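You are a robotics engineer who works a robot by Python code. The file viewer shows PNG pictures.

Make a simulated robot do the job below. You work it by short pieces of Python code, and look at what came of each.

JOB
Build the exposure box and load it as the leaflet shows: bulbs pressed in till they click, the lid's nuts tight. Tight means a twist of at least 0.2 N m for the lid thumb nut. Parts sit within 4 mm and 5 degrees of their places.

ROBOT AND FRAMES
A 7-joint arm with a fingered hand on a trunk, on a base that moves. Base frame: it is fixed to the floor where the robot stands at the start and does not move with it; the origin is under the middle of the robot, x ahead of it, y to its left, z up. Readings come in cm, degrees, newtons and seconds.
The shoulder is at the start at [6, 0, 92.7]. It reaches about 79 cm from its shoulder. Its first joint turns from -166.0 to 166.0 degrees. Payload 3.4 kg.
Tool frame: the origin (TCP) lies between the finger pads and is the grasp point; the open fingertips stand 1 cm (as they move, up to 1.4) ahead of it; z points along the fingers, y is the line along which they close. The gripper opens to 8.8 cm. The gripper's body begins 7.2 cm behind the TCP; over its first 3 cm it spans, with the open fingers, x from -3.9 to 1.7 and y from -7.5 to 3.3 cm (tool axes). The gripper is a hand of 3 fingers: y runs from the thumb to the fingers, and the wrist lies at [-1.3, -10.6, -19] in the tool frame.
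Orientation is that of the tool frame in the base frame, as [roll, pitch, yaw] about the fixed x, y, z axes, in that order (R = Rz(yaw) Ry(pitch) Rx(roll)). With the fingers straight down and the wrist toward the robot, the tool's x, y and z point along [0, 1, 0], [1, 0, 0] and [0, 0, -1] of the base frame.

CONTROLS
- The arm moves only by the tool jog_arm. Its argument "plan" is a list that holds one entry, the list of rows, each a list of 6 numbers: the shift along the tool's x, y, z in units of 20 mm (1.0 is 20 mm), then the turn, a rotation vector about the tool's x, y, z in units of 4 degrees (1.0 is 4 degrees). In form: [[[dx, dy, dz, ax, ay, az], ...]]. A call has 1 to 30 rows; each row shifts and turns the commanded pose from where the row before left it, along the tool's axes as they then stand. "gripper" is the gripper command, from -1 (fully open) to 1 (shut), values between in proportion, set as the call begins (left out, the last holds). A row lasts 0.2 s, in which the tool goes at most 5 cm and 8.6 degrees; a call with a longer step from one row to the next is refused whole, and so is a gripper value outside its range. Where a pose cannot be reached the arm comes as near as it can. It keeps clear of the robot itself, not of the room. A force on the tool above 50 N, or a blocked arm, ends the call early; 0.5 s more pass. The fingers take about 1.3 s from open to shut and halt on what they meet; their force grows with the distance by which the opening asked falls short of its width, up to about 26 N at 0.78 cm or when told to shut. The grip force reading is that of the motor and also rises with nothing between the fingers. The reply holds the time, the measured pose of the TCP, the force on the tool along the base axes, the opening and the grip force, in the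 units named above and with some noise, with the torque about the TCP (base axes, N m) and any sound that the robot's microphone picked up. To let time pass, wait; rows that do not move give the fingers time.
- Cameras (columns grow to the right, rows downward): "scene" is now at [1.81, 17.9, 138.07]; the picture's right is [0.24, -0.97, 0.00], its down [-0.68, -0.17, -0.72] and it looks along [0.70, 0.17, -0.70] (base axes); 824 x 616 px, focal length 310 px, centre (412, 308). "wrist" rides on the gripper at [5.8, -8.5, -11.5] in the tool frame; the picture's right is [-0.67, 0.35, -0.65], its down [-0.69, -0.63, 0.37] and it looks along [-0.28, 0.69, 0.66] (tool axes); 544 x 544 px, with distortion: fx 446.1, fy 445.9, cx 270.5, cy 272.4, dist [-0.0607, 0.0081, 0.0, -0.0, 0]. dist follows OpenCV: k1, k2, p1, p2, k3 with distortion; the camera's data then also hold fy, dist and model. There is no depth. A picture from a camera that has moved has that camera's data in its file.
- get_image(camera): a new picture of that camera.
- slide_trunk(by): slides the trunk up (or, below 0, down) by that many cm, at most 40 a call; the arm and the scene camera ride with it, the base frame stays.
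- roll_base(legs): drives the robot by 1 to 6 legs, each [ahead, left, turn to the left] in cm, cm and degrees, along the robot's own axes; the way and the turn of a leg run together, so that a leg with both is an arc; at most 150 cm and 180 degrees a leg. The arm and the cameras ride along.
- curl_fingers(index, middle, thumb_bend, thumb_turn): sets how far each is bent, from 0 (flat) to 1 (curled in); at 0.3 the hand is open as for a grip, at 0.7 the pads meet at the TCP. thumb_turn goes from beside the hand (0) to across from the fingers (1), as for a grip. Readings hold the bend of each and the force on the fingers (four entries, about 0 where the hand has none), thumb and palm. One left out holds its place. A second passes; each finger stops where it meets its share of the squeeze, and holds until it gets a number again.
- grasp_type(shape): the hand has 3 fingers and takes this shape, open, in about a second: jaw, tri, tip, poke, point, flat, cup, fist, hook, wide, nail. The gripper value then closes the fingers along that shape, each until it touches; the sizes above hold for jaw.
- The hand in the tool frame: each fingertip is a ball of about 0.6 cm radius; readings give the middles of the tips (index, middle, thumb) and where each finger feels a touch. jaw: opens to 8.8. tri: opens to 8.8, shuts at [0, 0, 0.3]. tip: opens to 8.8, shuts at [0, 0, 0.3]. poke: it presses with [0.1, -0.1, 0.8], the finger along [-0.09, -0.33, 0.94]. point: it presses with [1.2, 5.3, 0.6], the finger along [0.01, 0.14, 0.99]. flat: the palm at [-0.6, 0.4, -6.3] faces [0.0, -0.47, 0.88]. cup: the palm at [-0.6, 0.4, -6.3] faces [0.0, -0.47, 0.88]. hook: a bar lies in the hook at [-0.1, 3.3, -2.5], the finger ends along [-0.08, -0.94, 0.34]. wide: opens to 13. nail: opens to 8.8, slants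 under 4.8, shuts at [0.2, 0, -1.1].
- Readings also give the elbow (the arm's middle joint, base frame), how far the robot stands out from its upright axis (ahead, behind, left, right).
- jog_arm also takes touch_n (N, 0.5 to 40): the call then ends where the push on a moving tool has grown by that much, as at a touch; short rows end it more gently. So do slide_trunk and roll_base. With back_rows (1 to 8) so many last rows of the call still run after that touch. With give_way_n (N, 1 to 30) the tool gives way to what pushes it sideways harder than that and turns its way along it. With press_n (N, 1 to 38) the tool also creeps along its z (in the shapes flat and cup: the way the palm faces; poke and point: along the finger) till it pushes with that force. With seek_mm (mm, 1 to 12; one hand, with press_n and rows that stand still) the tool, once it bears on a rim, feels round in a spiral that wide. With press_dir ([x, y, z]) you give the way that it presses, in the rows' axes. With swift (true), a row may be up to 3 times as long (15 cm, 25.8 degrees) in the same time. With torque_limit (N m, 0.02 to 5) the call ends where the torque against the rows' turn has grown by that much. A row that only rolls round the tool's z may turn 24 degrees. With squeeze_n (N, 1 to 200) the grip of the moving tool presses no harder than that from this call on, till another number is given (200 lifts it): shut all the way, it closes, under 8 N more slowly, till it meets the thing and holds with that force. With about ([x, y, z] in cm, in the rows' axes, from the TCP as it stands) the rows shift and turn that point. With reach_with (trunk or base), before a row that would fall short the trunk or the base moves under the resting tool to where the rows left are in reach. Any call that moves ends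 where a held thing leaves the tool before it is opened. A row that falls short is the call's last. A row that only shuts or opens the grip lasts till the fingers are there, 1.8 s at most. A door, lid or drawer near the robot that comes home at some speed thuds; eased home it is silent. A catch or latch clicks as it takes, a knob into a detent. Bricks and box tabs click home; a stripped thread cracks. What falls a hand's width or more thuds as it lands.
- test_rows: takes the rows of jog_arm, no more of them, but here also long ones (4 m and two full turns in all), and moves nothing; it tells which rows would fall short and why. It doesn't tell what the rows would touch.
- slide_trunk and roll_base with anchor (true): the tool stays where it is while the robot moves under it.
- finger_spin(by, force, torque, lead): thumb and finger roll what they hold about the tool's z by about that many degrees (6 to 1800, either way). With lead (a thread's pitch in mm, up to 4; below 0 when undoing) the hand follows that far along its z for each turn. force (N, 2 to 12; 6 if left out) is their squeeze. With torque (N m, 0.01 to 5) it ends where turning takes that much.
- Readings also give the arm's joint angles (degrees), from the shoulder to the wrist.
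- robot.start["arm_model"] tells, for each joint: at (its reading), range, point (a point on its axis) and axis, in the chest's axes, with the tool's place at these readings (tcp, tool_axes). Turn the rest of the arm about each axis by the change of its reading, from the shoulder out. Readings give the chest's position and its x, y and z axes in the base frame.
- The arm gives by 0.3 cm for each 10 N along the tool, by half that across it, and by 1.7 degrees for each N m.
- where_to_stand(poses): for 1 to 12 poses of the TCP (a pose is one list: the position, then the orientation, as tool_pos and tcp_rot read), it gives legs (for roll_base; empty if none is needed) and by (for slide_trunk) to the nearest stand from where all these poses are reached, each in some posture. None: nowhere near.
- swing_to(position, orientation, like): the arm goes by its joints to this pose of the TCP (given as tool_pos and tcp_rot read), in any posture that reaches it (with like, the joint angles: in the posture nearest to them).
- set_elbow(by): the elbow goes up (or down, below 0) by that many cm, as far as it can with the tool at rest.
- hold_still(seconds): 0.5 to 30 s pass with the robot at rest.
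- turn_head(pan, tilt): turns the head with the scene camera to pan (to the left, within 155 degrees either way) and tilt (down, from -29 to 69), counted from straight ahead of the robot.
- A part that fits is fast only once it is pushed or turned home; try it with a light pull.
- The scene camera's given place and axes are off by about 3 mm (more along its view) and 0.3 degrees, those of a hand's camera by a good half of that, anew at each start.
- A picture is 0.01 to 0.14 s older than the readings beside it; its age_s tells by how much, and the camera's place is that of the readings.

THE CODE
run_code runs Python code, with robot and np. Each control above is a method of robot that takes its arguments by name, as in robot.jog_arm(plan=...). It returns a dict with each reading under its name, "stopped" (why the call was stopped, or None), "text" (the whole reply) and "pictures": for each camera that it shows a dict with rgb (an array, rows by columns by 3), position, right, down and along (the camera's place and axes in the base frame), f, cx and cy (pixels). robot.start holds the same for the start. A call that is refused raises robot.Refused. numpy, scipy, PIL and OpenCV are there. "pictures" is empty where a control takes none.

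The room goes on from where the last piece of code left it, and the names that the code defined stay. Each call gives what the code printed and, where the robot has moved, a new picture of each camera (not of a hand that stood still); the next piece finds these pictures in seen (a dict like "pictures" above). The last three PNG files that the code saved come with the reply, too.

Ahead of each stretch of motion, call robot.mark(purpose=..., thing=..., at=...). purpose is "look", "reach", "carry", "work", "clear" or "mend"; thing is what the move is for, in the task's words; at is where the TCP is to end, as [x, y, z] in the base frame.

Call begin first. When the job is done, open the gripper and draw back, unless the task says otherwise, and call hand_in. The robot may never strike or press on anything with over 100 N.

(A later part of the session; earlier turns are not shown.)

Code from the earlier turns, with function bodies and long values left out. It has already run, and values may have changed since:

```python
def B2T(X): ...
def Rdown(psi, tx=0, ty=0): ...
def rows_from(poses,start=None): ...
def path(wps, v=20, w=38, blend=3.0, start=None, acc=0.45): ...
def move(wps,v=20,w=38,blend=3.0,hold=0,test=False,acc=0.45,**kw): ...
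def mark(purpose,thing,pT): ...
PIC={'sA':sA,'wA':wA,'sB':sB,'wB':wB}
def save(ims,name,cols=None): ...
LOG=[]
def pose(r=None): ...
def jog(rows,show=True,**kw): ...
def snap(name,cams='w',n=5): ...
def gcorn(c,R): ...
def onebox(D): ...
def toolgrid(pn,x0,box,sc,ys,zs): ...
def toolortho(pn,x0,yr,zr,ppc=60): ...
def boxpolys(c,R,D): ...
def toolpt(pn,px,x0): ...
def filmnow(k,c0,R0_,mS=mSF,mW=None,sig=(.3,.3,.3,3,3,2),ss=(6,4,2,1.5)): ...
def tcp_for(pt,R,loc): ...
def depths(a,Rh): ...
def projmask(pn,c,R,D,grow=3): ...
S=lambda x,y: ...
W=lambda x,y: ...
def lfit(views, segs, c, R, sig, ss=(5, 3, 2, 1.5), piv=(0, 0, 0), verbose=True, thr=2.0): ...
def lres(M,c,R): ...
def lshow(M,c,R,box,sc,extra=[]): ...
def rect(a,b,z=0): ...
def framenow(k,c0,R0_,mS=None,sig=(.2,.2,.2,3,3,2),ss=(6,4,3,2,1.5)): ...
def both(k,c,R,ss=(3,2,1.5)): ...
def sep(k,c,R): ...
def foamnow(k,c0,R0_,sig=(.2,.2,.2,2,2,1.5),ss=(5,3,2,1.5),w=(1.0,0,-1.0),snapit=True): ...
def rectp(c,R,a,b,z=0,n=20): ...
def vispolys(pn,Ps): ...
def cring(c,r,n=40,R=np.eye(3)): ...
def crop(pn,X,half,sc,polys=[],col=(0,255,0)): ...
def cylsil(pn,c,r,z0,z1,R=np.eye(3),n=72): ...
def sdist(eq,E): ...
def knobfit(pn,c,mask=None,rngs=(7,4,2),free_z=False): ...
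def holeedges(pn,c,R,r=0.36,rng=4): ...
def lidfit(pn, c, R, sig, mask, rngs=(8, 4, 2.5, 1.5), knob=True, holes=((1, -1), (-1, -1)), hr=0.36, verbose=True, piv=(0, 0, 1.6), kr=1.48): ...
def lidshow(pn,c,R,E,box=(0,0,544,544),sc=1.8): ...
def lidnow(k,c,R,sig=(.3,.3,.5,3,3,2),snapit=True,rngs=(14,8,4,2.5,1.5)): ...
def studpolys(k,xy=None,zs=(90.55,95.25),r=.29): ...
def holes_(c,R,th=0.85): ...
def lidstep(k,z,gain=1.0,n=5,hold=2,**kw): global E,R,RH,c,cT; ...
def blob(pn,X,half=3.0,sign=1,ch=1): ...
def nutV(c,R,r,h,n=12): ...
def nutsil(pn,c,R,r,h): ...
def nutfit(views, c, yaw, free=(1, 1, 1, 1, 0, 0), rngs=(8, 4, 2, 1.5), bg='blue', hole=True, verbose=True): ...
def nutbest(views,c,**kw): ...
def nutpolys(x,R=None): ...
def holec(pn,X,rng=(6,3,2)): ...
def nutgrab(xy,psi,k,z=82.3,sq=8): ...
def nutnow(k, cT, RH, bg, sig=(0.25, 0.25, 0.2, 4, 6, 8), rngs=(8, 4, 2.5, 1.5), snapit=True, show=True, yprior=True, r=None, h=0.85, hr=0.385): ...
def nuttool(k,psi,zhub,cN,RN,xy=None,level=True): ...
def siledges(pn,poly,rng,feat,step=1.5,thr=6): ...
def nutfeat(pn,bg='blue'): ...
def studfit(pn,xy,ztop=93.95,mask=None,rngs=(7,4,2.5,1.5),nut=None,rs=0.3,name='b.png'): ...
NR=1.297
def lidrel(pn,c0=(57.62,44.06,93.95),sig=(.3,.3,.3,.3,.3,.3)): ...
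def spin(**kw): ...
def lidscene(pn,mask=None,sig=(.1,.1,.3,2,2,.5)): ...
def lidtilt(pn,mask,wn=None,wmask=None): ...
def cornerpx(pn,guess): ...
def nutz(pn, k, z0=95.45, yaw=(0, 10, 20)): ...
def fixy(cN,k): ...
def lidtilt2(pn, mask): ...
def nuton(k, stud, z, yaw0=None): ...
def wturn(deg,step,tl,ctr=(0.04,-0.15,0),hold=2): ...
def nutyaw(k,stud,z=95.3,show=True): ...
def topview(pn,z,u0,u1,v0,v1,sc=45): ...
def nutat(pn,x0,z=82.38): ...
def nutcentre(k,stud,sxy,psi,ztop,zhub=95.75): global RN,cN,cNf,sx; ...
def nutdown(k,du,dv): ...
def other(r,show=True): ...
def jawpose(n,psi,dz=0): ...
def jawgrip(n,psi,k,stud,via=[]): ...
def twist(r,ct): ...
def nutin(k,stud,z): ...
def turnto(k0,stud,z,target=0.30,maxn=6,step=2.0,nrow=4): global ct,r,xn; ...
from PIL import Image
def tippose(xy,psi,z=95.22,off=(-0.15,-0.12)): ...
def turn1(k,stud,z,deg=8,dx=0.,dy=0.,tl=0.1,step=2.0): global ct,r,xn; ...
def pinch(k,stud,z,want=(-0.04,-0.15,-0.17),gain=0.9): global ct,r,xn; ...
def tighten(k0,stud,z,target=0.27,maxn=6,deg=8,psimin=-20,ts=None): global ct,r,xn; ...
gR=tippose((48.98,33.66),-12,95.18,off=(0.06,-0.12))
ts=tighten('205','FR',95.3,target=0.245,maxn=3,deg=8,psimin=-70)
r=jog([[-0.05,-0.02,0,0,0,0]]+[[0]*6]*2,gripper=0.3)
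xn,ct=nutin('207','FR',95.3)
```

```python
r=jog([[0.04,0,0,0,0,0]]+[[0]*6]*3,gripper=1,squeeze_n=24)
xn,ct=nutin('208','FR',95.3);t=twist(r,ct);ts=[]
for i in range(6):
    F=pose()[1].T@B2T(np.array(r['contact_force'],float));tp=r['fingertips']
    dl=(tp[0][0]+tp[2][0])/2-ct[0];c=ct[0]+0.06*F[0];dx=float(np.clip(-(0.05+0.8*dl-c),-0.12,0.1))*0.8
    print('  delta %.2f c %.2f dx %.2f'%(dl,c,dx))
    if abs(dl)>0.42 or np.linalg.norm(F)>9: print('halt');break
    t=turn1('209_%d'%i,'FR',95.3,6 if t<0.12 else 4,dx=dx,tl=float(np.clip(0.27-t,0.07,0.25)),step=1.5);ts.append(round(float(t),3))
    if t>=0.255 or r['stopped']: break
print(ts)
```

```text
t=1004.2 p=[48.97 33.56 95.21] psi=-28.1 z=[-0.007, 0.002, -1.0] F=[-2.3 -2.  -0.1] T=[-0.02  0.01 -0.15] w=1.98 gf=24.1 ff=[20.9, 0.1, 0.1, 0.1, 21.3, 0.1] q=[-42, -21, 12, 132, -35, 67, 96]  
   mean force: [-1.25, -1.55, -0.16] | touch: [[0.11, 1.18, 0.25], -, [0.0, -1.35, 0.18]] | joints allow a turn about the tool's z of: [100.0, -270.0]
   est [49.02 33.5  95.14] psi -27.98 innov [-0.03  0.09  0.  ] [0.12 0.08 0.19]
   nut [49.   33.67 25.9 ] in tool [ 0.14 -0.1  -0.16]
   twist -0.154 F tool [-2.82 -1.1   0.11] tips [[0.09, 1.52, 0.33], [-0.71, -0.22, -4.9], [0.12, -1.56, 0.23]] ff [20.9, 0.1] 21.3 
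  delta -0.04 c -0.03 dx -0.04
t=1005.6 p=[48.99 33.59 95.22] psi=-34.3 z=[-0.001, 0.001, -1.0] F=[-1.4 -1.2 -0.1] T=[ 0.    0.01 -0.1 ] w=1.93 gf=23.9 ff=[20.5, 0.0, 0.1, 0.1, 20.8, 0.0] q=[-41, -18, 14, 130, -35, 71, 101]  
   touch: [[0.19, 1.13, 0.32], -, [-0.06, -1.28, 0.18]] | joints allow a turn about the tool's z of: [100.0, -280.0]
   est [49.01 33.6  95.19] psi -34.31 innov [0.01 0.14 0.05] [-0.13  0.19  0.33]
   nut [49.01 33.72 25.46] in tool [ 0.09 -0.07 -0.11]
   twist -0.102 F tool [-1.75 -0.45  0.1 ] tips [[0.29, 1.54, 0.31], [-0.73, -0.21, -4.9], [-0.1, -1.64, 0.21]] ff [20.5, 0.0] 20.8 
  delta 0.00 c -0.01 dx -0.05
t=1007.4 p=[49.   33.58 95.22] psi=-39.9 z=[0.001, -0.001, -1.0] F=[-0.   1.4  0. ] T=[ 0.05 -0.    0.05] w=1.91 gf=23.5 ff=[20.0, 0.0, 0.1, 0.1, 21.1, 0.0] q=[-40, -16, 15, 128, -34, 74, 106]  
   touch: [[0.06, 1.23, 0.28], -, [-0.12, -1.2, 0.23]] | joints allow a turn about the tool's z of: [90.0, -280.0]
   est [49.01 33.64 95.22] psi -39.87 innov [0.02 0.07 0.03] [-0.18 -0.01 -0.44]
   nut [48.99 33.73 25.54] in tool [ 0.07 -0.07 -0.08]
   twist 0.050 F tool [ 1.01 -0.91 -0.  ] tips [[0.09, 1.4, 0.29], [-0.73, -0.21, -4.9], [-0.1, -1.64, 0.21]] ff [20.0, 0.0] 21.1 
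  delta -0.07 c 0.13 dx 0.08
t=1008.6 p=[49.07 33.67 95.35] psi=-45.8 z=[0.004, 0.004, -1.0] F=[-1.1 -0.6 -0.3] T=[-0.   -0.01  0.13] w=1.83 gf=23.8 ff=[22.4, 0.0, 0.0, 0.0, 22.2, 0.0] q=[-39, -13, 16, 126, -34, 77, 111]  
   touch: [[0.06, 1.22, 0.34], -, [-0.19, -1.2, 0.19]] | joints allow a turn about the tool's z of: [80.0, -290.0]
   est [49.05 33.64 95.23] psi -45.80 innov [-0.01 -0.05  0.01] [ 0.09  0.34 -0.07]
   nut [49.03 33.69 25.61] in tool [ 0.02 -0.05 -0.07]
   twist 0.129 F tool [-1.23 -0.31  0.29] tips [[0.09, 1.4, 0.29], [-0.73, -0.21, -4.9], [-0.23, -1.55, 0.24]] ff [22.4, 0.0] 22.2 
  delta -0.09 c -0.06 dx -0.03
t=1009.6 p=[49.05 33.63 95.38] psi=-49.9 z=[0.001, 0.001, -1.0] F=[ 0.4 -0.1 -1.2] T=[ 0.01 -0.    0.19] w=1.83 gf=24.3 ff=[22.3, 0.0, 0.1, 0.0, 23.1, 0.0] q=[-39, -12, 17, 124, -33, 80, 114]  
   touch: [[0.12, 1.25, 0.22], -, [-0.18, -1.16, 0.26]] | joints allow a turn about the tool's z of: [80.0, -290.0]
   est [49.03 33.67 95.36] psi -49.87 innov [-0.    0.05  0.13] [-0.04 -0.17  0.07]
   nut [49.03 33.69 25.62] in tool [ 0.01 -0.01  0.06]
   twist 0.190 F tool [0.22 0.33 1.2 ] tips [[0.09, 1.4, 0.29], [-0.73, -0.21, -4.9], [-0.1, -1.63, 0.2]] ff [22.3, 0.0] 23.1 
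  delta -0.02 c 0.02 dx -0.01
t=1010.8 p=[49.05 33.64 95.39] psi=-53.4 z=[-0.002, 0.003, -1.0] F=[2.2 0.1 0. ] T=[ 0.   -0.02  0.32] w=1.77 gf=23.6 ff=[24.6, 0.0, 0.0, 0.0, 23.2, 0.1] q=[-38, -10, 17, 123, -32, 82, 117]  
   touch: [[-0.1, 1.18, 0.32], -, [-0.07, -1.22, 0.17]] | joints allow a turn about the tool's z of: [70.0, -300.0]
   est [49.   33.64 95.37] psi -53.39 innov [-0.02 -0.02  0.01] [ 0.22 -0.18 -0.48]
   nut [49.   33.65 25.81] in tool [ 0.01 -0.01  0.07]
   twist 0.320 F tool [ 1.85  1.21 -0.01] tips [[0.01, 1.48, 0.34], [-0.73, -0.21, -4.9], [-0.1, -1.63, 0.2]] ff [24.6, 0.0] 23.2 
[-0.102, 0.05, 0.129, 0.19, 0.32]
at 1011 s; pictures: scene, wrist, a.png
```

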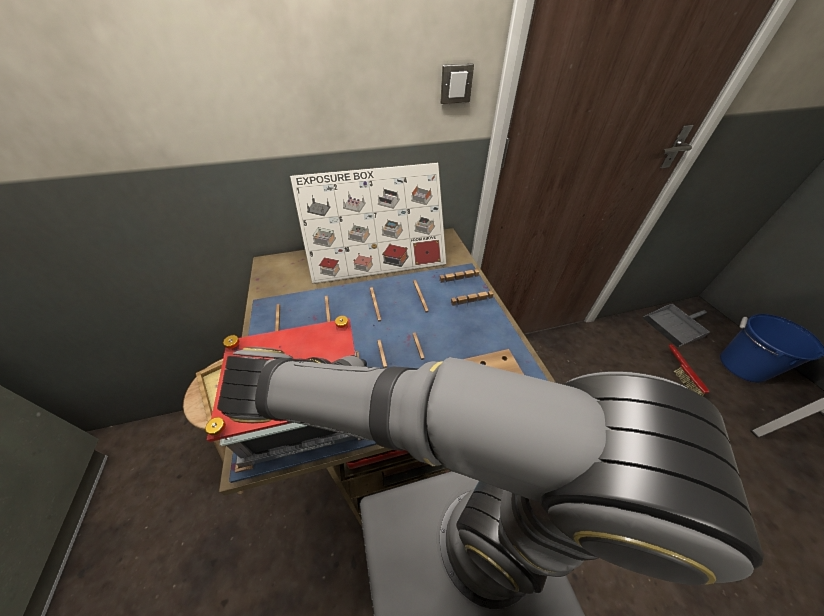

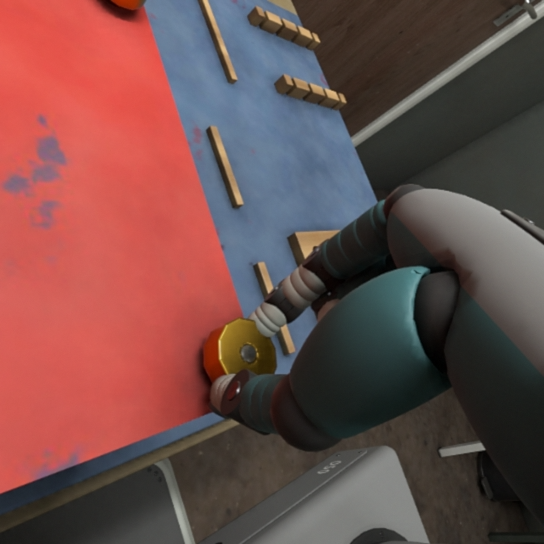

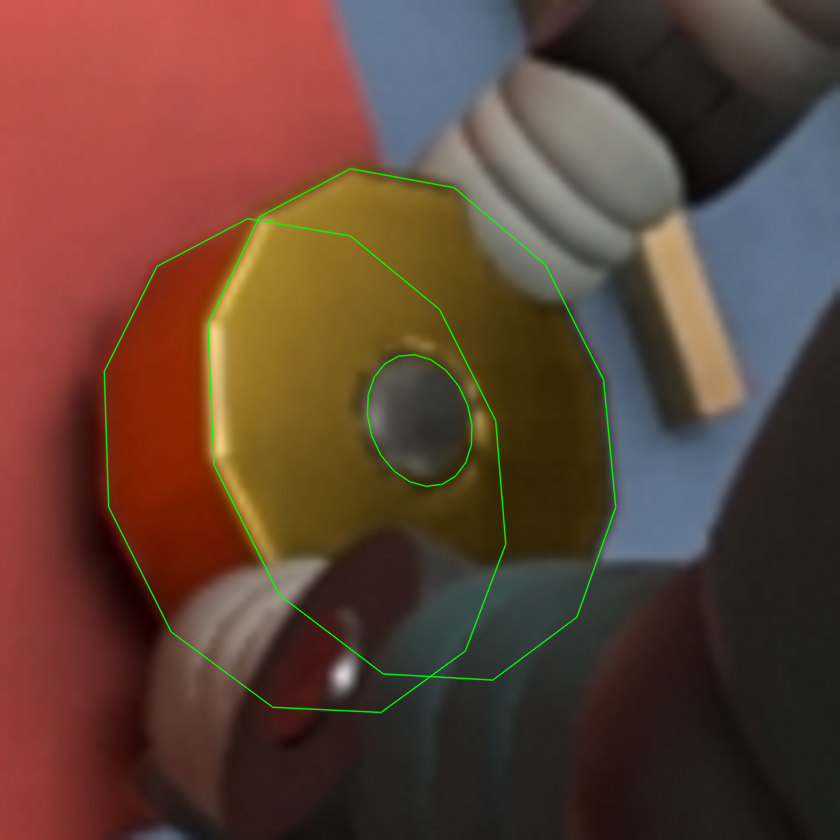

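```python
p0,R0=pose()
wp=[(p0+[0,0,4.0],R0),(np.array([50.,17.,106.]),Rdown(-55))]
t_=robot.test_rows(plan=[rows_from(path(wp,14,38,2.5))])['text'];print(t_)
if t_.startswith('every row'):
    mark('clear','lid thumb nut',wp[-1][0])
    r=jog([[0]*6]*2,gripper=-0.3)
    print(r['fingertips'],r.get('sound'))
    if not r['stopped'] and r['grip_width']>3.5:
        r=move(wp,v=14,w=38,blend=2.5,hold=1,gripper=-1)
        snap('210','ws',5)
        im=PIC['s210']['rgb'].astype(np.uint8)
        Image.fromarray(im[290:500,170:420]).resize((1250,1050),Image.LANCZOS).save('s.png')
```

```text
every row is in reach
fingertips at the last pose, as now bent (base frame): [[44.8, 28.5, 105.6], [43.1, 29.1, 110.8], [42.4, 30.4, 105.7]]
t=1013.0 p=[48.99 33.7  95.31] psi=-53.9 z=[-0.002, 0.0, -1.0] F=[-0.2  0.6  0.1] T=[ 0.02 -0.01  0.02] w=5.88 gf=0.1 ff=[0.0, 0.0, 0.0, 0.1, 0.0, 0.0] q=[-38, -10, 17, 122, -32, 82, 118]  
   mean force: [0.44, 0.09, -0.35] | joints allow a turn about the tool's z of: [70.0, -300.0]
   est [49.01 33.66 95.34] psi -53.66 innov [ 0.02  0.04 -0.05] [-0.05 -0.04  0.54]
[[0.03, 3.48, 0.39], [-0.79, -0.34, -3.96], [0.0, -3.66, 0.22]] None
t=1015.6 p=[ 49.78  17.07 105.92] psi=-55.2 z=[0.002, 0.003, -1.0] F=[ 0.4  0.5 -0.7] T=[ 0.04 -0.01  0.02] w=8.23 gf=0.0 ff=[0.0, 0.0, 0.0, 0.0, 0.1, 0.0] q=[-31, -36, -4, 123, -39, 88, 83]  
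   joints allow a turn about the tool's z of: [70.0, 0.0]
   est [ 49.93  17.01 105.99] psi -55.10 innov [-0.15  0.02 -0.02] [0.03 0.17 0.22]
at 1016 s; pictures: scene, wrist, s.png
```

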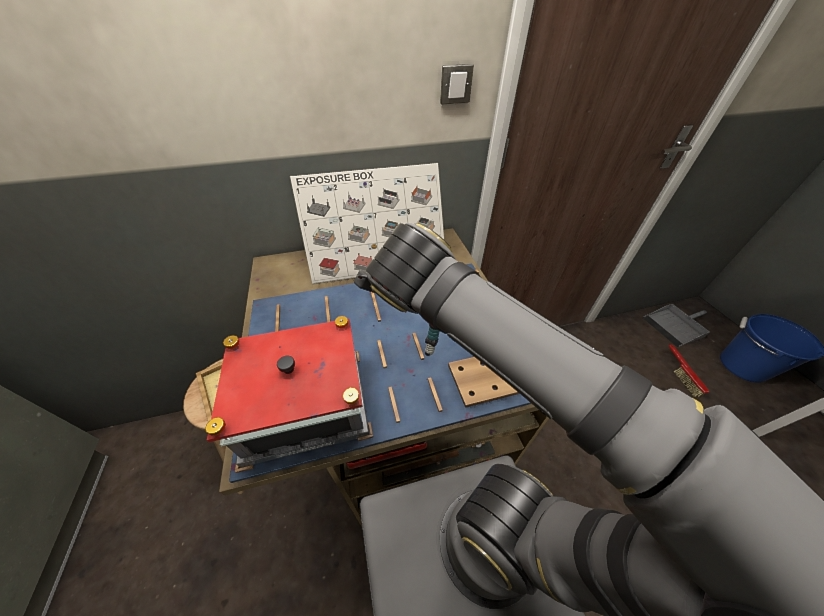

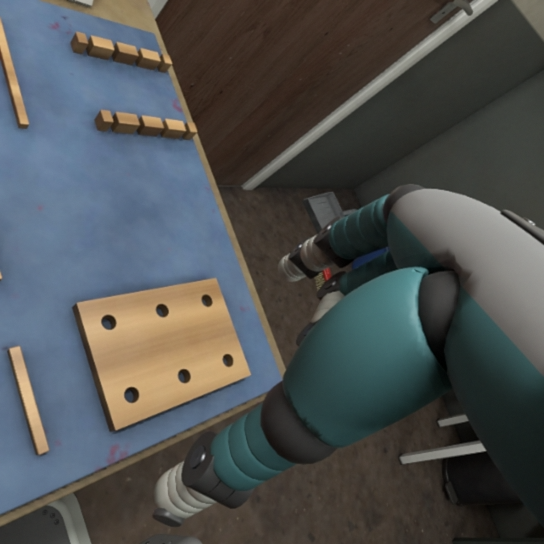

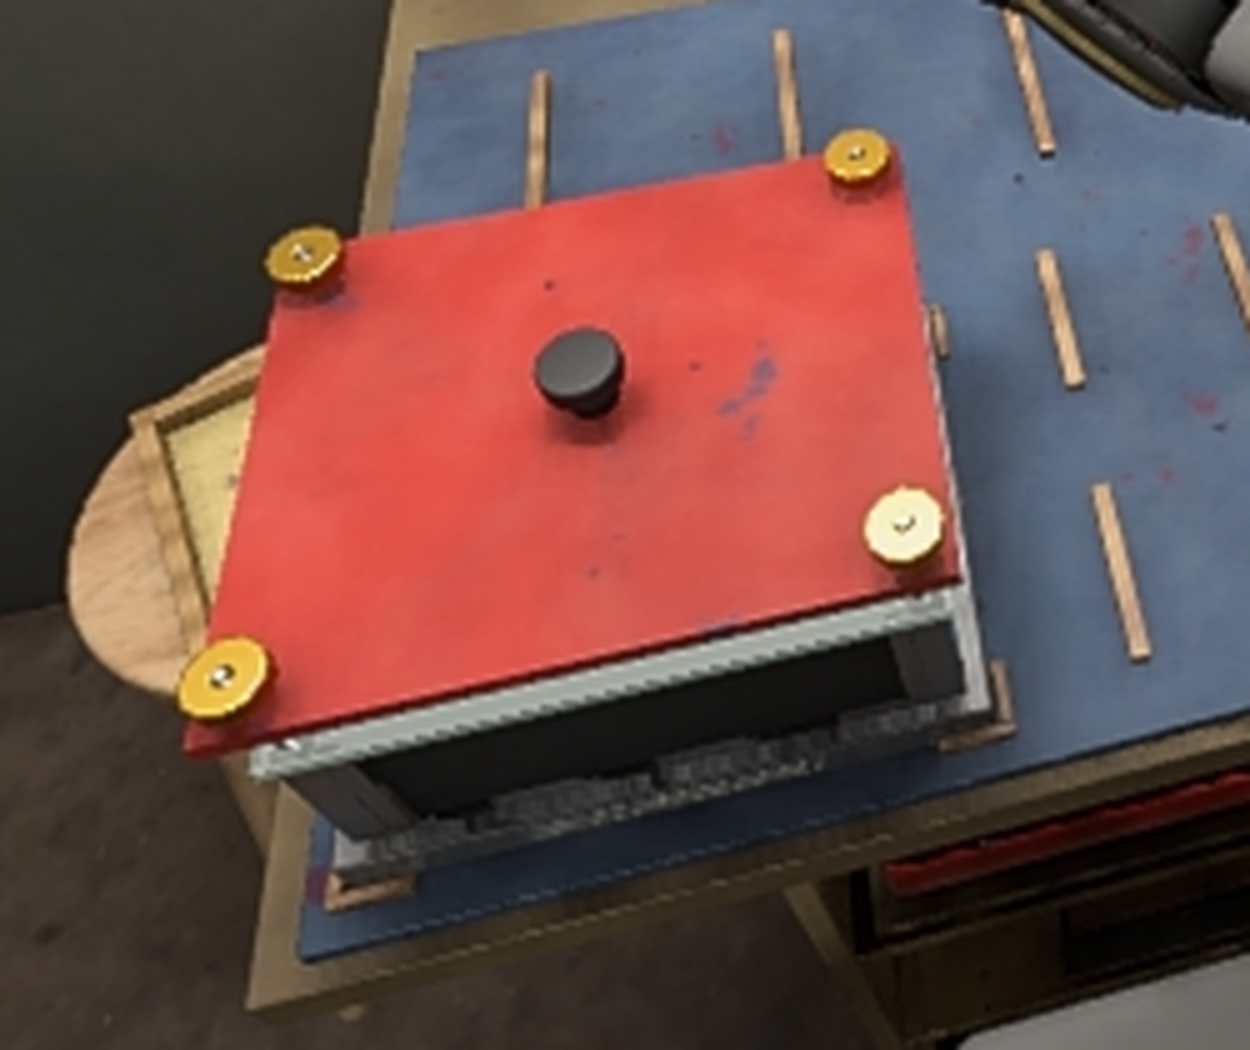

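```python
P={'BL':(66.3,54.55,95.39),'FL':(49.25,54.68,95.3),'FR':(49.0,33.67,95.3),'BR':(66.0,33.53,95.36)}
ims=[]
for k,X in P.items():
    ims.append(crop('s210',X,22,10,nutpolys(np.r_[X,0,NR,.88])))
save(ims,'n.png',4)
print([(l.get('time'),l.get('sound')) for l in LOG if l.get('sound')])
print('largest force in log',max(np.linalg.norm(l['contact_force']) for l in LOG if 'contact_force' in l))
```

```text
[]
largest force in log 14.390621946253747
at 1016 s; pictures: n.png
```

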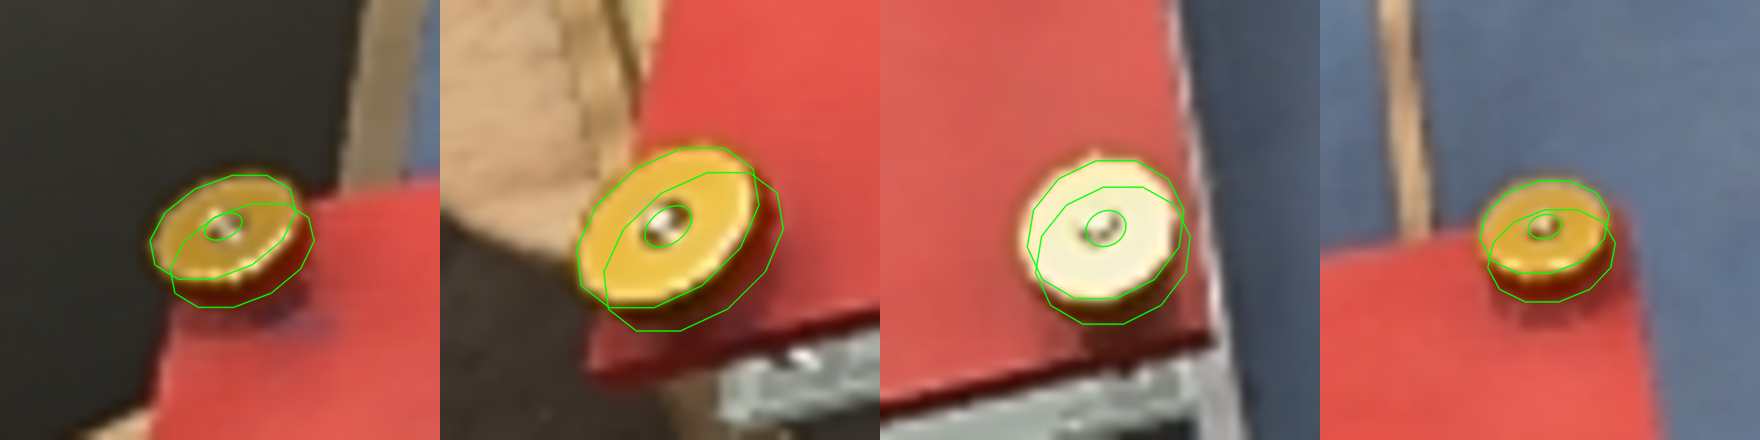

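```python
import re
print(len(LOG),sorted({k for l in LOG for k in l}))
for l in LOG:
    m=[x for x in l.get('text','').split('\n') if re.search('click|crack|thud|sound|heard|snap',x,re.I)]
    if m: print(l.get('time'),m)
```

```text
300 ['bend', 'chest axes', 'chest position', 'contact_force', 'elbow', 'finger forces', 'fingers rolled', 'fingertips', 'ft_torque', 'grip_width', 'gripper_force', 'head pan, tilt', 'heard', 'joint angles', "joints allow a turn about the tool's z of", 'mean force', 'out of reach, approached as far as the arm can', 'robot x, y, heading', 'shape', 'stands out', 'stopped', 'stopped in row 10', 'stopped in row 12', 'stopped in row 13', 'stopped in row 18', 'stopped in row 19', 'stopped in row 24', 'stopped in row 3', 'stopped in row 4', 'stopped in row 5', 'stopped in row 6', 'stopped in row 7', 'stopped in row 8', 'stopped in row 9', 'strokes', 'tcp_rot', 'text', 'the tool went since the first touch', 'time', 'tool_pos', 'touch', 'trunk travel left (down, up)']
24.5 ['heard: snap']
40.6 ['heard: snap']
57.1 ['heard: snap']
73.8 ['heard: snap']
89.8 ['heard: snap']
105.8 ['heard: snap']
at 1016 s; pictures: none, as the robot has not moved
```

Request:
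hand_in()

```text
Handed in.
```

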